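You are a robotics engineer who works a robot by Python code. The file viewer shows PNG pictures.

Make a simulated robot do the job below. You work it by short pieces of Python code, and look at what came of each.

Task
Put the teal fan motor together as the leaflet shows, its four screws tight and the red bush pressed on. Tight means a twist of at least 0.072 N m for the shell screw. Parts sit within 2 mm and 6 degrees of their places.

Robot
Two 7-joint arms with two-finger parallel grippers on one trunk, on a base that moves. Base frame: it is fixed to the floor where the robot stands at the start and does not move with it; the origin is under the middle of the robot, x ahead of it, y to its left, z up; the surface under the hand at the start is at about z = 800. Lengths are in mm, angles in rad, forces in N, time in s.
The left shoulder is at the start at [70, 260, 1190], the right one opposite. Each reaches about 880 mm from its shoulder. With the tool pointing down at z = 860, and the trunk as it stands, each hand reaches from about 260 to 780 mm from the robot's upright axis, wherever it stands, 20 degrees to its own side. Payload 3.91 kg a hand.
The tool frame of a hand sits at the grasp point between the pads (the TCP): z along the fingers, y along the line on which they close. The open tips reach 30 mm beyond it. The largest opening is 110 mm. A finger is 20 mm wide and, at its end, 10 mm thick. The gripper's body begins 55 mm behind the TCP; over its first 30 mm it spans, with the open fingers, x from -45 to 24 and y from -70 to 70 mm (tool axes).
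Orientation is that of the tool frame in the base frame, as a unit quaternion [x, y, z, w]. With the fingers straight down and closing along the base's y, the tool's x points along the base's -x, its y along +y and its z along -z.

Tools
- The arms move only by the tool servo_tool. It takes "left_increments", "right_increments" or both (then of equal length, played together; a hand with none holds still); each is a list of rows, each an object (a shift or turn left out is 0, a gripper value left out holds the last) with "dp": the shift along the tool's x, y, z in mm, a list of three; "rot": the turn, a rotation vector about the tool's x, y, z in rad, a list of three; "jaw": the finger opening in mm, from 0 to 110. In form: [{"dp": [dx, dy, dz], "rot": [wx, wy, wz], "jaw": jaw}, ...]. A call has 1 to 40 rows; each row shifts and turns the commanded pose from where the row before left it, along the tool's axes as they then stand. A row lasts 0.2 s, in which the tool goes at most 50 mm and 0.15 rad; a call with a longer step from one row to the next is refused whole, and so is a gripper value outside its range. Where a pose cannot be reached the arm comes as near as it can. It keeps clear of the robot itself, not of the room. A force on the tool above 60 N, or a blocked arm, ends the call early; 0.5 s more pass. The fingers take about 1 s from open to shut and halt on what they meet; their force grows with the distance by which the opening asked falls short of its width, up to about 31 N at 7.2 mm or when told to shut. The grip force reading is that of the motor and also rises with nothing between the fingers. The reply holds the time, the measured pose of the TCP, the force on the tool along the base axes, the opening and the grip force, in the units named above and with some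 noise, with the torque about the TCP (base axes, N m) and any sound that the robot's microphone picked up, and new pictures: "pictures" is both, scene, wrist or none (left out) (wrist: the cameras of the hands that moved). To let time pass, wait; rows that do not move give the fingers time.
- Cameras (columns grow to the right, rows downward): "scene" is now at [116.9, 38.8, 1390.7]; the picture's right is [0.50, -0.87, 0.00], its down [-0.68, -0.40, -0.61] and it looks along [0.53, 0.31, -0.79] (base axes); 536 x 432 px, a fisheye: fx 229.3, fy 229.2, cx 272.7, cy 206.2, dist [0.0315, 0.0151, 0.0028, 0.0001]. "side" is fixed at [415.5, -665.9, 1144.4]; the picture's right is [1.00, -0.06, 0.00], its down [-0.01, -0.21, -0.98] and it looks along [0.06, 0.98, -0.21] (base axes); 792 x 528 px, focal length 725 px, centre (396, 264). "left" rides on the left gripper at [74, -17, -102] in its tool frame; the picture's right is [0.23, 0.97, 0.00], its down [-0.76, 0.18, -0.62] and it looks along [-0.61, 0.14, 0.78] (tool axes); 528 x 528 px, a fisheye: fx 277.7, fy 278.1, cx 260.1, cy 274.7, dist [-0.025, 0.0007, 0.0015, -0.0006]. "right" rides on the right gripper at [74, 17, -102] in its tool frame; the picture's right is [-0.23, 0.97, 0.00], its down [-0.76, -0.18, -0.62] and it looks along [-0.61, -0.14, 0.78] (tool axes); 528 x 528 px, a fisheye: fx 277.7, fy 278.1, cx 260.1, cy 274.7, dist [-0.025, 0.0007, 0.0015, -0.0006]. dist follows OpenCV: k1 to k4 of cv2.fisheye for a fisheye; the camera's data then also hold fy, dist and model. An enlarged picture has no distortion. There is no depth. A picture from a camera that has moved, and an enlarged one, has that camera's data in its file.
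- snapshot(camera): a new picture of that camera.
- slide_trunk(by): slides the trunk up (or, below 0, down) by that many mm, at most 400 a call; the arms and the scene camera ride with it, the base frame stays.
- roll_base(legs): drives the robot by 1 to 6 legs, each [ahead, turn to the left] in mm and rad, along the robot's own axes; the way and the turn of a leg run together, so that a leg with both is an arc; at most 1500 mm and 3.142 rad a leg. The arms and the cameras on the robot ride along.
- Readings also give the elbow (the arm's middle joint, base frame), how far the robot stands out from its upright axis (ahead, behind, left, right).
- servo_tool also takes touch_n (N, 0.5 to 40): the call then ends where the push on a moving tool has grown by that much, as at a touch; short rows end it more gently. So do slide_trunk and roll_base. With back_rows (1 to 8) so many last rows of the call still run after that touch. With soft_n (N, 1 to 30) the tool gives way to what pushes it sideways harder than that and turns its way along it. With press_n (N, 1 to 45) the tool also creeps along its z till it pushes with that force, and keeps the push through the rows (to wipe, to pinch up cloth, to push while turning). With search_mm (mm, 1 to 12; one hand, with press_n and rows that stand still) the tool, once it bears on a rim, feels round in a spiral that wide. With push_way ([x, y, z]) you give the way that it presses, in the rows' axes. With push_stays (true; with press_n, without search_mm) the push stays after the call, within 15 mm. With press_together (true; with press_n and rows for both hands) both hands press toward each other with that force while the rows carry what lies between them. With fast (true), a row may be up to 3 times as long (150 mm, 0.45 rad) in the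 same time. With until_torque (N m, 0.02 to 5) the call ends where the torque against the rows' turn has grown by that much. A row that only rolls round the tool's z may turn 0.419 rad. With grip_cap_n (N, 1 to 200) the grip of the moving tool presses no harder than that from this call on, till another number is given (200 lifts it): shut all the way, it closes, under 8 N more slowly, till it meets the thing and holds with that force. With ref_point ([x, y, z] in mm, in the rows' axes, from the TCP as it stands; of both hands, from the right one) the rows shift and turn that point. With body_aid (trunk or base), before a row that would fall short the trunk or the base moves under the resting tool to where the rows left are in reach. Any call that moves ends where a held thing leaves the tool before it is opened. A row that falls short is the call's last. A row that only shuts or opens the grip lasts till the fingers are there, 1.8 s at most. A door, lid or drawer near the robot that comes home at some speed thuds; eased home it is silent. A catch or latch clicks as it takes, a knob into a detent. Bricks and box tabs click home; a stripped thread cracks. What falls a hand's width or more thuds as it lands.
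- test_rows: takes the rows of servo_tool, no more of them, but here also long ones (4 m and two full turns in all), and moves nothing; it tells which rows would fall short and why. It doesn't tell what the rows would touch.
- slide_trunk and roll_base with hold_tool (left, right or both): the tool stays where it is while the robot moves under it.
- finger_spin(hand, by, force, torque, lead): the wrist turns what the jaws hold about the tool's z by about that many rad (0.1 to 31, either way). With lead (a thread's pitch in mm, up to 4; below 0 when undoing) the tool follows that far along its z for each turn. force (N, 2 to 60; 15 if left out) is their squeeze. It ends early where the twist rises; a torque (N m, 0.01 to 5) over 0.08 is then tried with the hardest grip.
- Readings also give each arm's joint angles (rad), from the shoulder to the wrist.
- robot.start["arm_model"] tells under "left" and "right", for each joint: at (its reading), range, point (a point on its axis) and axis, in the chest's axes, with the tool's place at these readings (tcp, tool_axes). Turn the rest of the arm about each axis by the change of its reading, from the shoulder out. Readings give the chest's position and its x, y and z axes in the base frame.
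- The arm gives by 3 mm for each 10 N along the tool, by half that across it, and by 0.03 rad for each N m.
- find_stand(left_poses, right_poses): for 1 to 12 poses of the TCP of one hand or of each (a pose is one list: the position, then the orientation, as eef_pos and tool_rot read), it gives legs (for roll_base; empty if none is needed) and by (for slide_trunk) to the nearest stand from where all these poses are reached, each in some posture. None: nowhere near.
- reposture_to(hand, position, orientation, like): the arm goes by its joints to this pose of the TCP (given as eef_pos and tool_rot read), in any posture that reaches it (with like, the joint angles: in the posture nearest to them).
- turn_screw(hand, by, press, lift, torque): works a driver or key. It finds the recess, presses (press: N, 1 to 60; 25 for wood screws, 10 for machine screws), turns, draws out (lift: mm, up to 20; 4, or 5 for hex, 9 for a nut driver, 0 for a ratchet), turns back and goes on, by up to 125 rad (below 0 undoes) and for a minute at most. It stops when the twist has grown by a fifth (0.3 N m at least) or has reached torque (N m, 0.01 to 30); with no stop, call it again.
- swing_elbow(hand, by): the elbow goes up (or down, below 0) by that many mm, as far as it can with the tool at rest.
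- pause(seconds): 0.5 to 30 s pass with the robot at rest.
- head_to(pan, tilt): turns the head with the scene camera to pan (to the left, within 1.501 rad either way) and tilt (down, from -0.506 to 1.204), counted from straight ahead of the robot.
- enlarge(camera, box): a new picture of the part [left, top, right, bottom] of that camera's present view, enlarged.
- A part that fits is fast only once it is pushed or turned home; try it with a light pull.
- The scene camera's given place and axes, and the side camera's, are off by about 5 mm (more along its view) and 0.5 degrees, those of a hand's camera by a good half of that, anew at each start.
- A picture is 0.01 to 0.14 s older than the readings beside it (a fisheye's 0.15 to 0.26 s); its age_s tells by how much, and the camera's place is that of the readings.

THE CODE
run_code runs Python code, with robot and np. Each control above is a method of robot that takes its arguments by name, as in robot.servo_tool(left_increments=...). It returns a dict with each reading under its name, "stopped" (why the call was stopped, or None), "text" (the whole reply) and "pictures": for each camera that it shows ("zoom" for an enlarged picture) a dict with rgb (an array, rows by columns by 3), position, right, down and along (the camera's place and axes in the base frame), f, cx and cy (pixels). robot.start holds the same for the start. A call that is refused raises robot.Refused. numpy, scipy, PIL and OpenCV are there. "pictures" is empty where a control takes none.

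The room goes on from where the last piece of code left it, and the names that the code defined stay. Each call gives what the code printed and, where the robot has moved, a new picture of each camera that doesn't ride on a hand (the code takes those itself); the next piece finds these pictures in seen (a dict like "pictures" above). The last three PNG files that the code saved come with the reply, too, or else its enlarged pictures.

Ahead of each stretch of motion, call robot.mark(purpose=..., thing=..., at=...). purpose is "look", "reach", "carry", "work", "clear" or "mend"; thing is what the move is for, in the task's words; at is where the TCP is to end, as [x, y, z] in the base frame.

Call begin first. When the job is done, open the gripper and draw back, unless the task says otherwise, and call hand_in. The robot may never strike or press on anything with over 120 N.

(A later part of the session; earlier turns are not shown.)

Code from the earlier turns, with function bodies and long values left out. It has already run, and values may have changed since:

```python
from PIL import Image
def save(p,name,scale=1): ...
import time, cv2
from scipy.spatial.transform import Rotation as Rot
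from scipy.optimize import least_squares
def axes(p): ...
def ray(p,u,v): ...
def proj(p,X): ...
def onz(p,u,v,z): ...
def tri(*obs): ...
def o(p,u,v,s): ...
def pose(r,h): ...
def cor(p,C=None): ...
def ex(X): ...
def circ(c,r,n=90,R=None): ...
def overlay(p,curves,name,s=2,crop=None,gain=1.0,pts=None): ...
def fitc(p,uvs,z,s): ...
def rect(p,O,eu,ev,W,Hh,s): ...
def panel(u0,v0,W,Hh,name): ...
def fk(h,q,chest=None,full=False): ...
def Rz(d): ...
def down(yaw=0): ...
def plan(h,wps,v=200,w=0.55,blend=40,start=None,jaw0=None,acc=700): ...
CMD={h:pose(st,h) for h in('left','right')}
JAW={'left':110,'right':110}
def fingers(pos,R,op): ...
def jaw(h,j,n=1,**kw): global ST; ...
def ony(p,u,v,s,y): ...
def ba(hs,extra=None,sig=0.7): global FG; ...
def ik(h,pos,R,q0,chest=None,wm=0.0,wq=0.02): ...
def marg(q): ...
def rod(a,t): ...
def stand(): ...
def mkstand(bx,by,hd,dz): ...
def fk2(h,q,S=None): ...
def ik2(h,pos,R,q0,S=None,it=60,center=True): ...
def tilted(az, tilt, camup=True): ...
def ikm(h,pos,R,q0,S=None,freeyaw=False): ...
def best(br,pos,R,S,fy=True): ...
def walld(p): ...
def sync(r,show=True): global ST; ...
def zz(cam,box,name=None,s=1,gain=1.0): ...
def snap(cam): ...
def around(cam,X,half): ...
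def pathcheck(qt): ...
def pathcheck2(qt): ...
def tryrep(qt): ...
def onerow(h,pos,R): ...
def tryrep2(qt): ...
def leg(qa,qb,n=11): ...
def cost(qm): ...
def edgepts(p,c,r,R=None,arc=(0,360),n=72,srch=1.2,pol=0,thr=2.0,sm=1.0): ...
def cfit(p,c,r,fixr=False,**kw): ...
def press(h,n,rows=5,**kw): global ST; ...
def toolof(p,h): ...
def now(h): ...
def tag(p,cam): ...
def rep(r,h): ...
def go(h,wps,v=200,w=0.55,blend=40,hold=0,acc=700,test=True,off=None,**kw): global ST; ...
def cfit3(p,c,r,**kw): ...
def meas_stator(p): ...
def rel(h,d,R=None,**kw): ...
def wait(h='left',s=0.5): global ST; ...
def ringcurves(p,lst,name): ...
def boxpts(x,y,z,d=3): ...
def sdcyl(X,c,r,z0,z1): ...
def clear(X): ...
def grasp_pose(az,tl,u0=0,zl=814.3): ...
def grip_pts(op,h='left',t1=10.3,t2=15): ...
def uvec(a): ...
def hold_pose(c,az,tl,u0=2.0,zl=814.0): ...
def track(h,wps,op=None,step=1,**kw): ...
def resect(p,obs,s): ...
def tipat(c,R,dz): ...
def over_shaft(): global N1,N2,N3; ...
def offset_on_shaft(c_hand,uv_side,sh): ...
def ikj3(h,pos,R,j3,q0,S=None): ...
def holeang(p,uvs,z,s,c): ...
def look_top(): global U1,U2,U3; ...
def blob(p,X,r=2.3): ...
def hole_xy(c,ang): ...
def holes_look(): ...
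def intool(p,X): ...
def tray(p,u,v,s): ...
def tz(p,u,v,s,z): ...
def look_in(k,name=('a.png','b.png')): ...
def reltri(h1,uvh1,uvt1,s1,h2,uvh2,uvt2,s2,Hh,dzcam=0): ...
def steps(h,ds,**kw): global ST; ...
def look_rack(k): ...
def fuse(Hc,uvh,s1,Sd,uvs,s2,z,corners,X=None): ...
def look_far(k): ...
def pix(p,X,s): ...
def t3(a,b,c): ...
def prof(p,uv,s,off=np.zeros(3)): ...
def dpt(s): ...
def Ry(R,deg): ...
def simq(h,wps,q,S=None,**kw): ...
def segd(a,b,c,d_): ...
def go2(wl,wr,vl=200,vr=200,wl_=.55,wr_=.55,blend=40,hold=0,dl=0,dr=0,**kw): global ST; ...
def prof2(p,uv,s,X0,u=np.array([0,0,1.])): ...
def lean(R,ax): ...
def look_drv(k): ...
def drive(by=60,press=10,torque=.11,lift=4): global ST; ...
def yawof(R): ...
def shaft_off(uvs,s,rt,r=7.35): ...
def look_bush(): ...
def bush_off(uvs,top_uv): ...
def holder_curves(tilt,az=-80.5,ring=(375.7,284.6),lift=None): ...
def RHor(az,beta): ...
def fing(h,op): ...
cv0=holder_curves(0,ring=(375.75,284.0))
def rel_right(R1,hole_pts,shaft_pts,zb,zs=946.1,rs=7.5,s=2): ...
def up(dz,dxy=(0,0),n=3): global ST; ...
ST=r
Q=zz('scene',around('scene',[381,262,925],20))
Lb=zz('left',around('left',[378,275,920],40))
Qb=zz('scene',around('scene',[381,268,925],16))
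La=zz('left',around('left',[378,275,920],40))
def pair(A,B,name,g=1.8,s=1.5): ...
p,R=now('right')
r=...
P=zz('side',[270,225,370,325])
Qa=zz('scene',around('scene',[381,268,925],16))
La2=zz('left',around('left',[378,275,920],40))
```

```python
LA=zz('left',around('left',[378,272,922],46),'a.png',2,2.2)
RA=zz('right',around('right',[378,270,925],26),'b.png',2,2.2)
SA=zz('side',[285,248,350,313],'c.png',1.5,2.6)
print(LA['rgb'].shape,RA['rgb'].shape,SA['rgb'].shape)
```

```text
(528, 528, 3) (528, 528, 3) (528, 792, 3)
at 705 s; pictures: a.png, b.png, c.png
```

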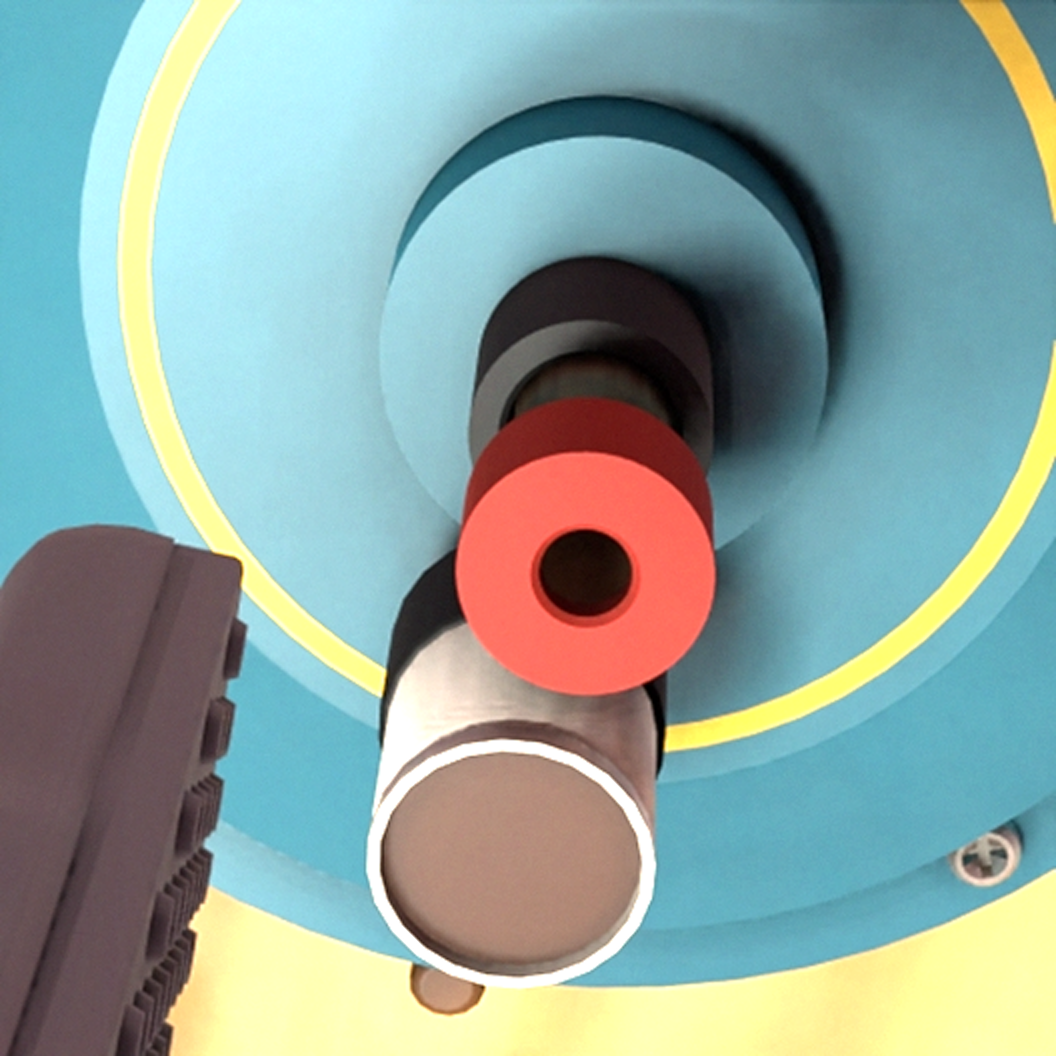

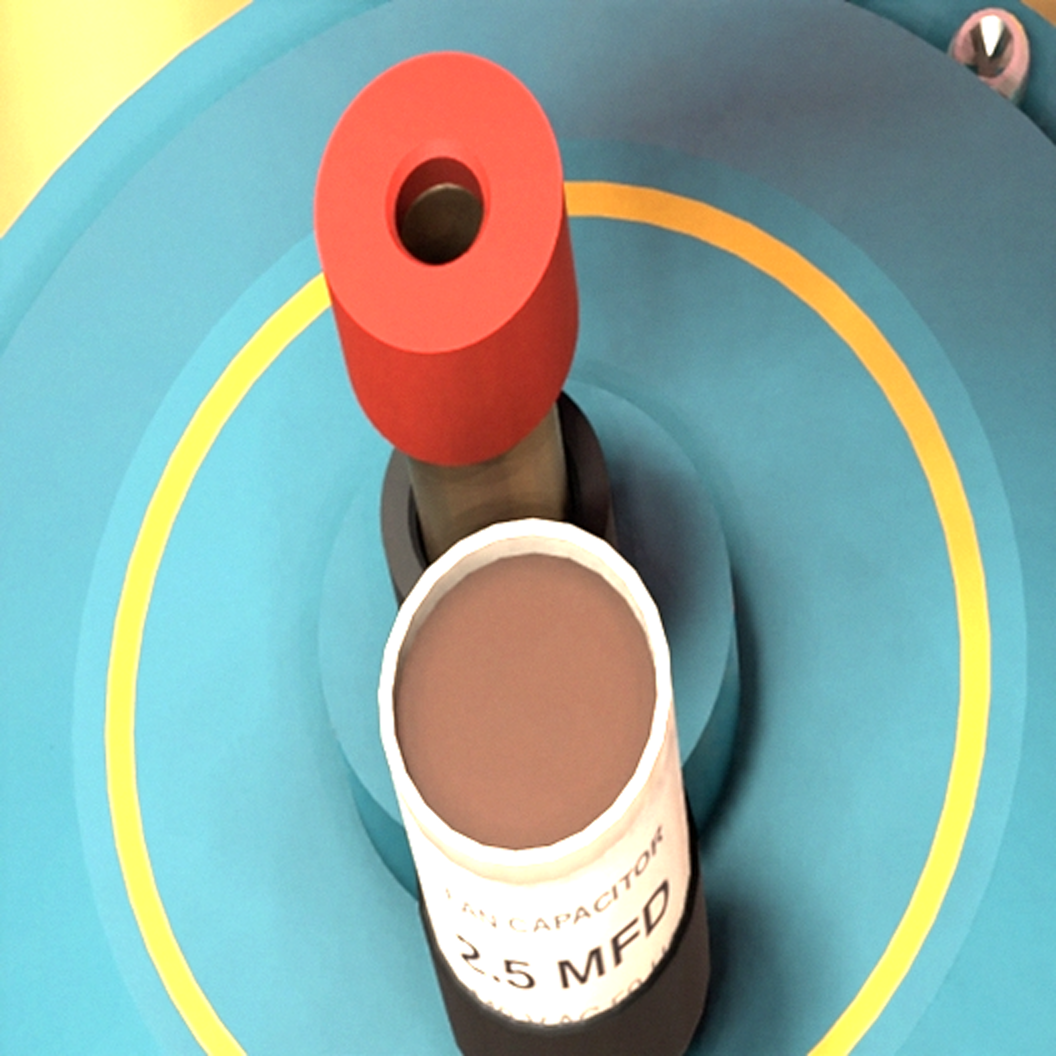

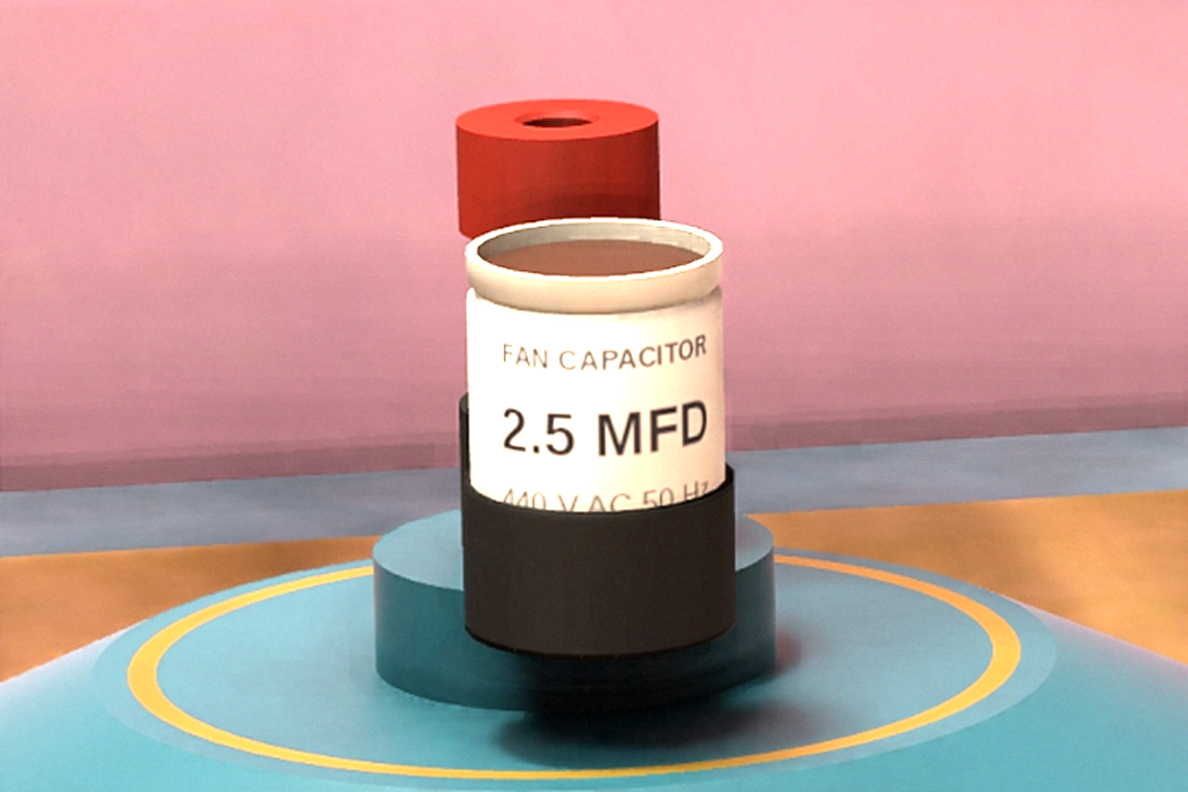

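```python
obs={'L':(LA,2,{'hub':[(600,136),(500,158),(430,213),(390,290),(380,355),(392,425),(425,490),(700,158),(770,212),(815,290),(828,365),(815,440),(770,515)],
 'rb':[(597,257),(540,270),(500,300),(655,271),(690,300)],'rt':[(590,320),(530,336),(490,372),(470,420),(655,338),(695,375),(713,425)],
 'bush':[(585,451),(500,482),(456,570),(490,655),(585,695),(680,657),(716,575),(680,488)],
 'can':[(510,739),(420,768),(367,862),(410,952),(510,988),(610,955),(657,865),(605,770)]}),
'R':(RA,2,{'hub':[(325,600),(320,660),(340,735),(380,810),(600,388),(660,430),(710,510),(733,610),(720,690),(690,750)],
 'bush':[(447,51),(370,88),(316,205),(345,308),(430,352),(520,305),(564,195),(535,95)],
 'can':[(535,519),(440,556),(379,700),(420,820),(515,864),(615,820),(672,690),(630,562)]}),
'S':(SA,1.5,{'hub':[(373,558),(410,578),(460,588),(774,545),(750,563),(440,513)],
 'can':[(466,252),(722,243),(595,217),(595,279)],'cb':[(470,635),(520,650),(600,655),(680,648),(730,630)],
 'bush':[(457,122),(658,115),(558,99),(558,139)]})}
def model(x):
    O=np.array([376.3+x[0],284.6+x[1],903+x[2]]);Rh=Rot.from_rotvec([x[3],x[4],0]).as_matrix();ur=uvec(x[5])
    W=lambda r,h:O+Rh@(ur*r+[0,0,h])
    N=720
    return {'hub':circ([376.3,284.6,903],22,N),'rb':circ(W(0,0),x[9],N,Rh),'rt':circ(W(0,16),x[9],N,Rh),'can':circ(W(32,x[10]),x[11],N,Rh),'cb':circ(W(32,0),x[12],N,Rh),'bush':circ([376.3+x[6],284.6+x[7],x[8]],11,N)}
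def res(x):
    M=model(x);out=[]
    for i,(k,(P_,s,D)) in enumerate(obs.items()):
        q=cor(P_);t=x[13+3*i:16+3*i]
        sc=np.linalg.norm(np.array(q['position'])-[376,284,920])/q['f']
        for n,pts in D.items():
            uv=proj(q,M[n]+t)
            for a in pts:
                a=(np.array(a)+.5)/s-.5;j=np.argmin(np.hypot(*(uv-a).T));tn=uv[(j+1)%len(uv)]-uv[j-1];tn/=np.linalg.norm(tn)+1e-9
                out.append(np.cross(tn,a-uv[j])*sc/0.15)
        out+=list(t/2.0)
    out+=[(x[9]-11.5)/.3,(x[10]-41)/.5,(x[11]-13.3)/.3,(x[12]-14)/.3]
    return np.array(out)
x0=np.array([-.5,-.8,.3,0.02,0,-81,-.8,-.8,951.2,11.5,41,13.3,14]+[0]*9,float)
f=least_squares(res,x0,x_scale=[1,1,1,.02,.02,1]+[1]*16,diff_step=None,loss='soft_l1')
x=f.x;print('ring offset',x[:3],'tilt deg',np.degrees(x[3:5]),'az',x[5],'bush',x[6:9],'dims',x[9:13],'cam',x[13:].reshape(3,3),'rms',np.sqrt(np.mean(f.fun**2)))
Rh=Rot.from_rotvec([x[3],x[4],0]).as_matrix();ur=uvec(x[5])
for r_,h_ in((0,0),(0,8),(17,20),(25,18),(32,41)): d=x[:3]+Rh@(ur*r_+[0,0,h_])-(ur*r_+[0,0,h_]);print(r_,h_,d,np.linalg.norm(d))
```

```text
ring offset [-0.68 -0.3   0.9 ] tilt deg [1.36 0.39] az -81.62312238327587 bush [ -0.83   0.1  951.36] dims [11.41 40.9  13.58 14.87] cam [[ 2.22  1.89  1.64]
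 [-2.63 -1.05 -1.03]
 [-0.27  1.71 -0.49]] rms 1.3370519128977376
0 0 [-0.68 -0.3   0.9 ] 1.1672229680969357
0 8 [-0.63 -0.49  0.9 ] 1.1981900108511123
17 20 [-0.55 -0.77  0.48] 1.056639224308516
25 18 [-0.56 -0.72  0.28] 0.954223791010595
32 41 [-0.4  -1.26  0.1 ] 1.3299232109254493
at 705 s; pictures: none, as the robot has not moved
```

```python
SA0=zz('side',[285,248,350,313])
wait('left',4)
SA1=zz('side',[285,248,350,313])
pair(SA0,SA1,'a.png',2.4,1.0)
Q=zz('scene',[150,130,470,370],'b.png',2,1.4)
Q2=zz('side',[510,160,792,528],'c.png',1.6,1.5)
print(ST['left_opening'],ST['right_opening'],ST['left_eef_pos'],ST['right_eef_pos'])
```

```text
left t 708.7  pos [ 374.05  317.82 1080.09] rd [-1.85 -0.92  0.91] err [ 2.05 -2.18  0.09] rerr [ 0.03 -0.25 -0.04] F [-0.8, 0.7, 0.0] M [0.0, -0.04, 0.03] op 49.6 0.0
   q [2.3, 0.696, -2.002, 2.286, -1.257, 0.449, 1.562] elbow [244.6, 521.0, 1390.8] chest [3.5, 0.4, 1196.3]
49.6 45.7 [372.2, 316.9, 1081.0] [393.8, 47.8, 1100.5]
at 709 s; pictures: scene, side, a.png, b.png, c.png
```

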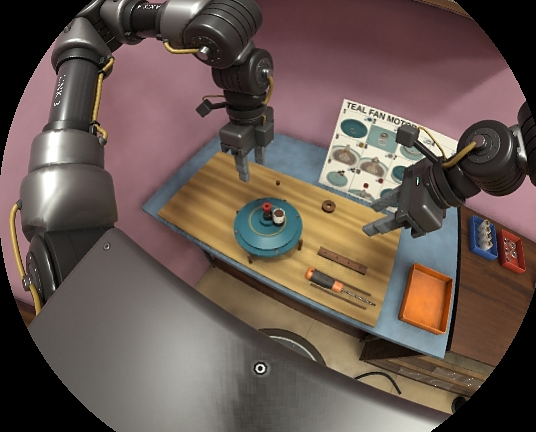

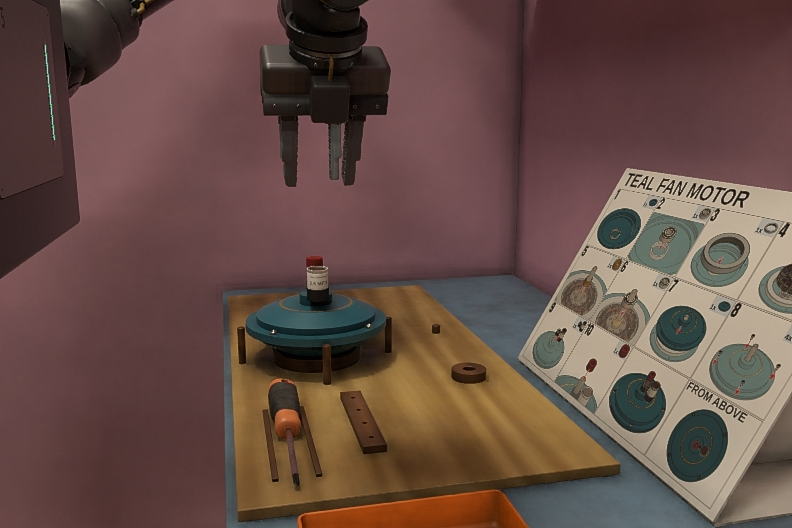

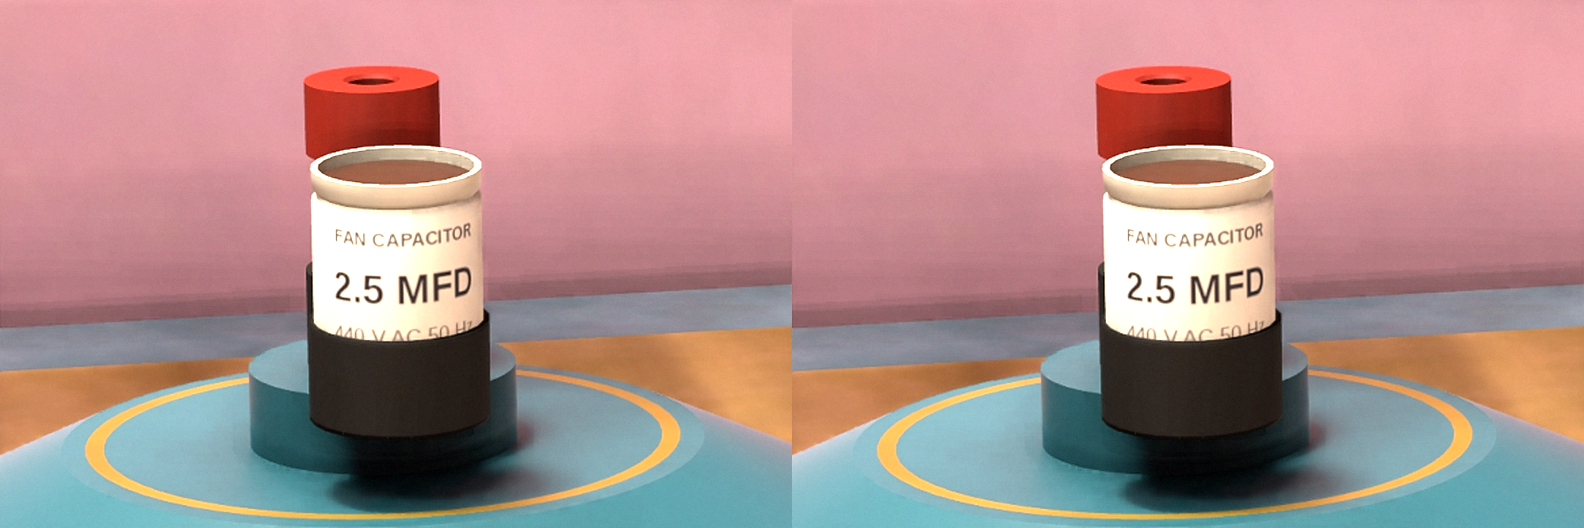

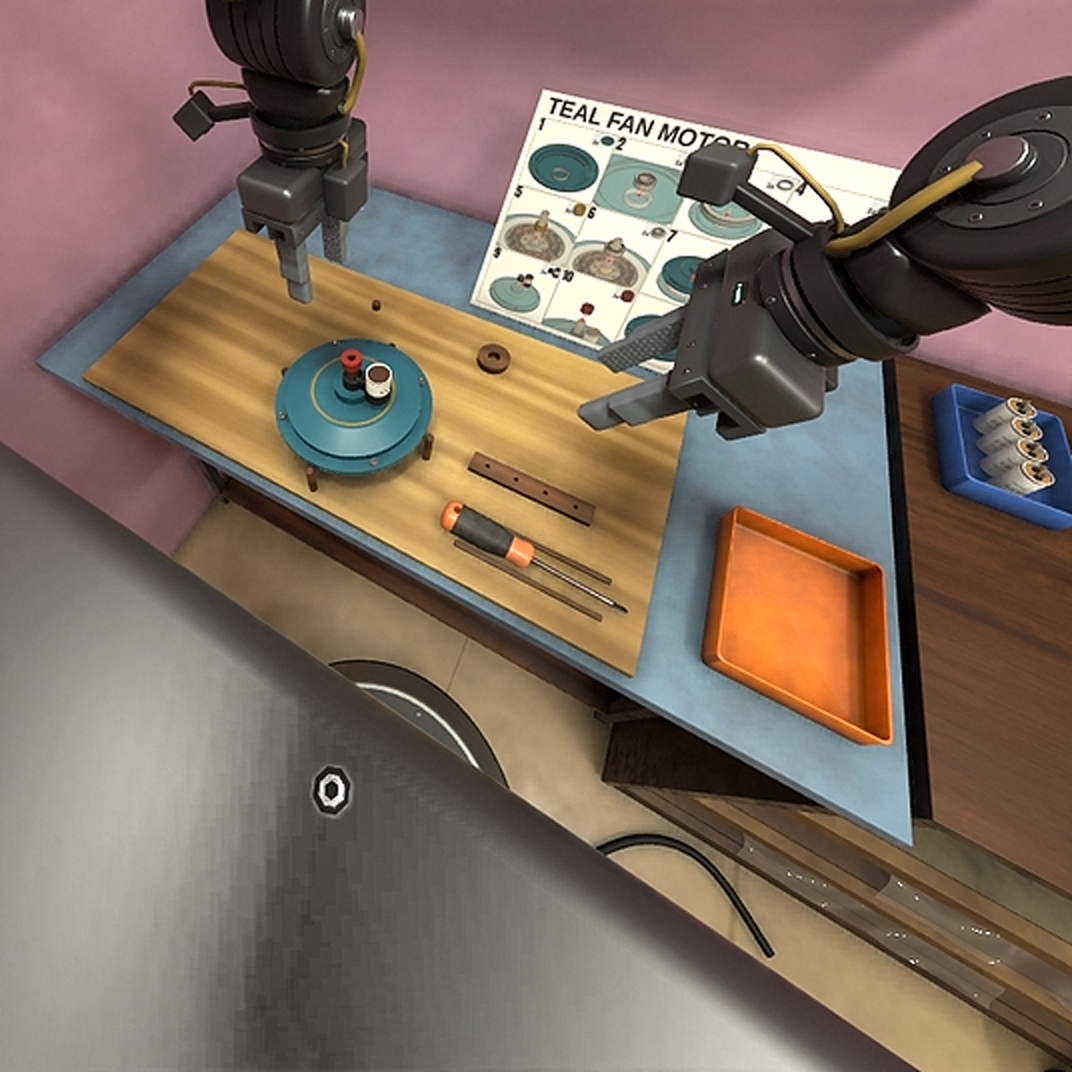

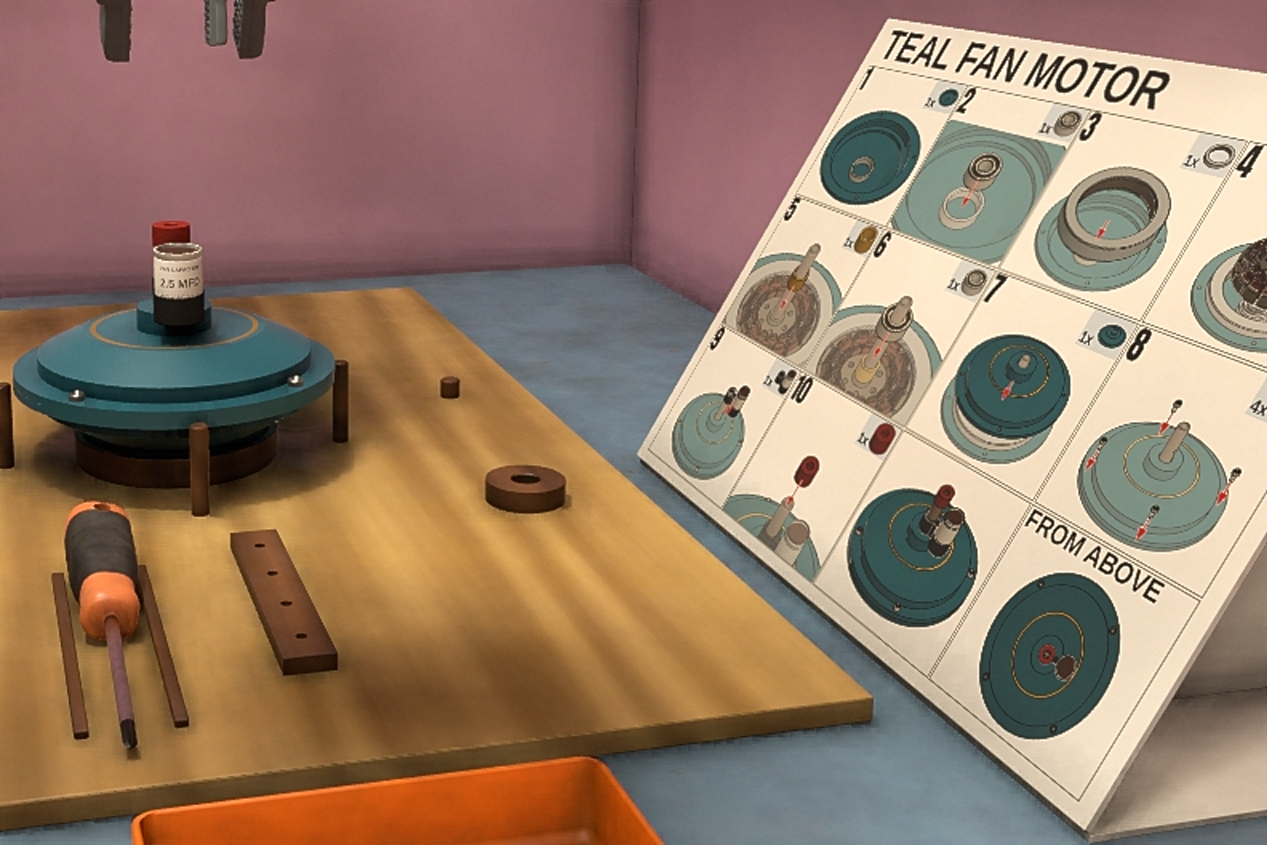

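Request:
hand_in()

```text
Handed in.
```

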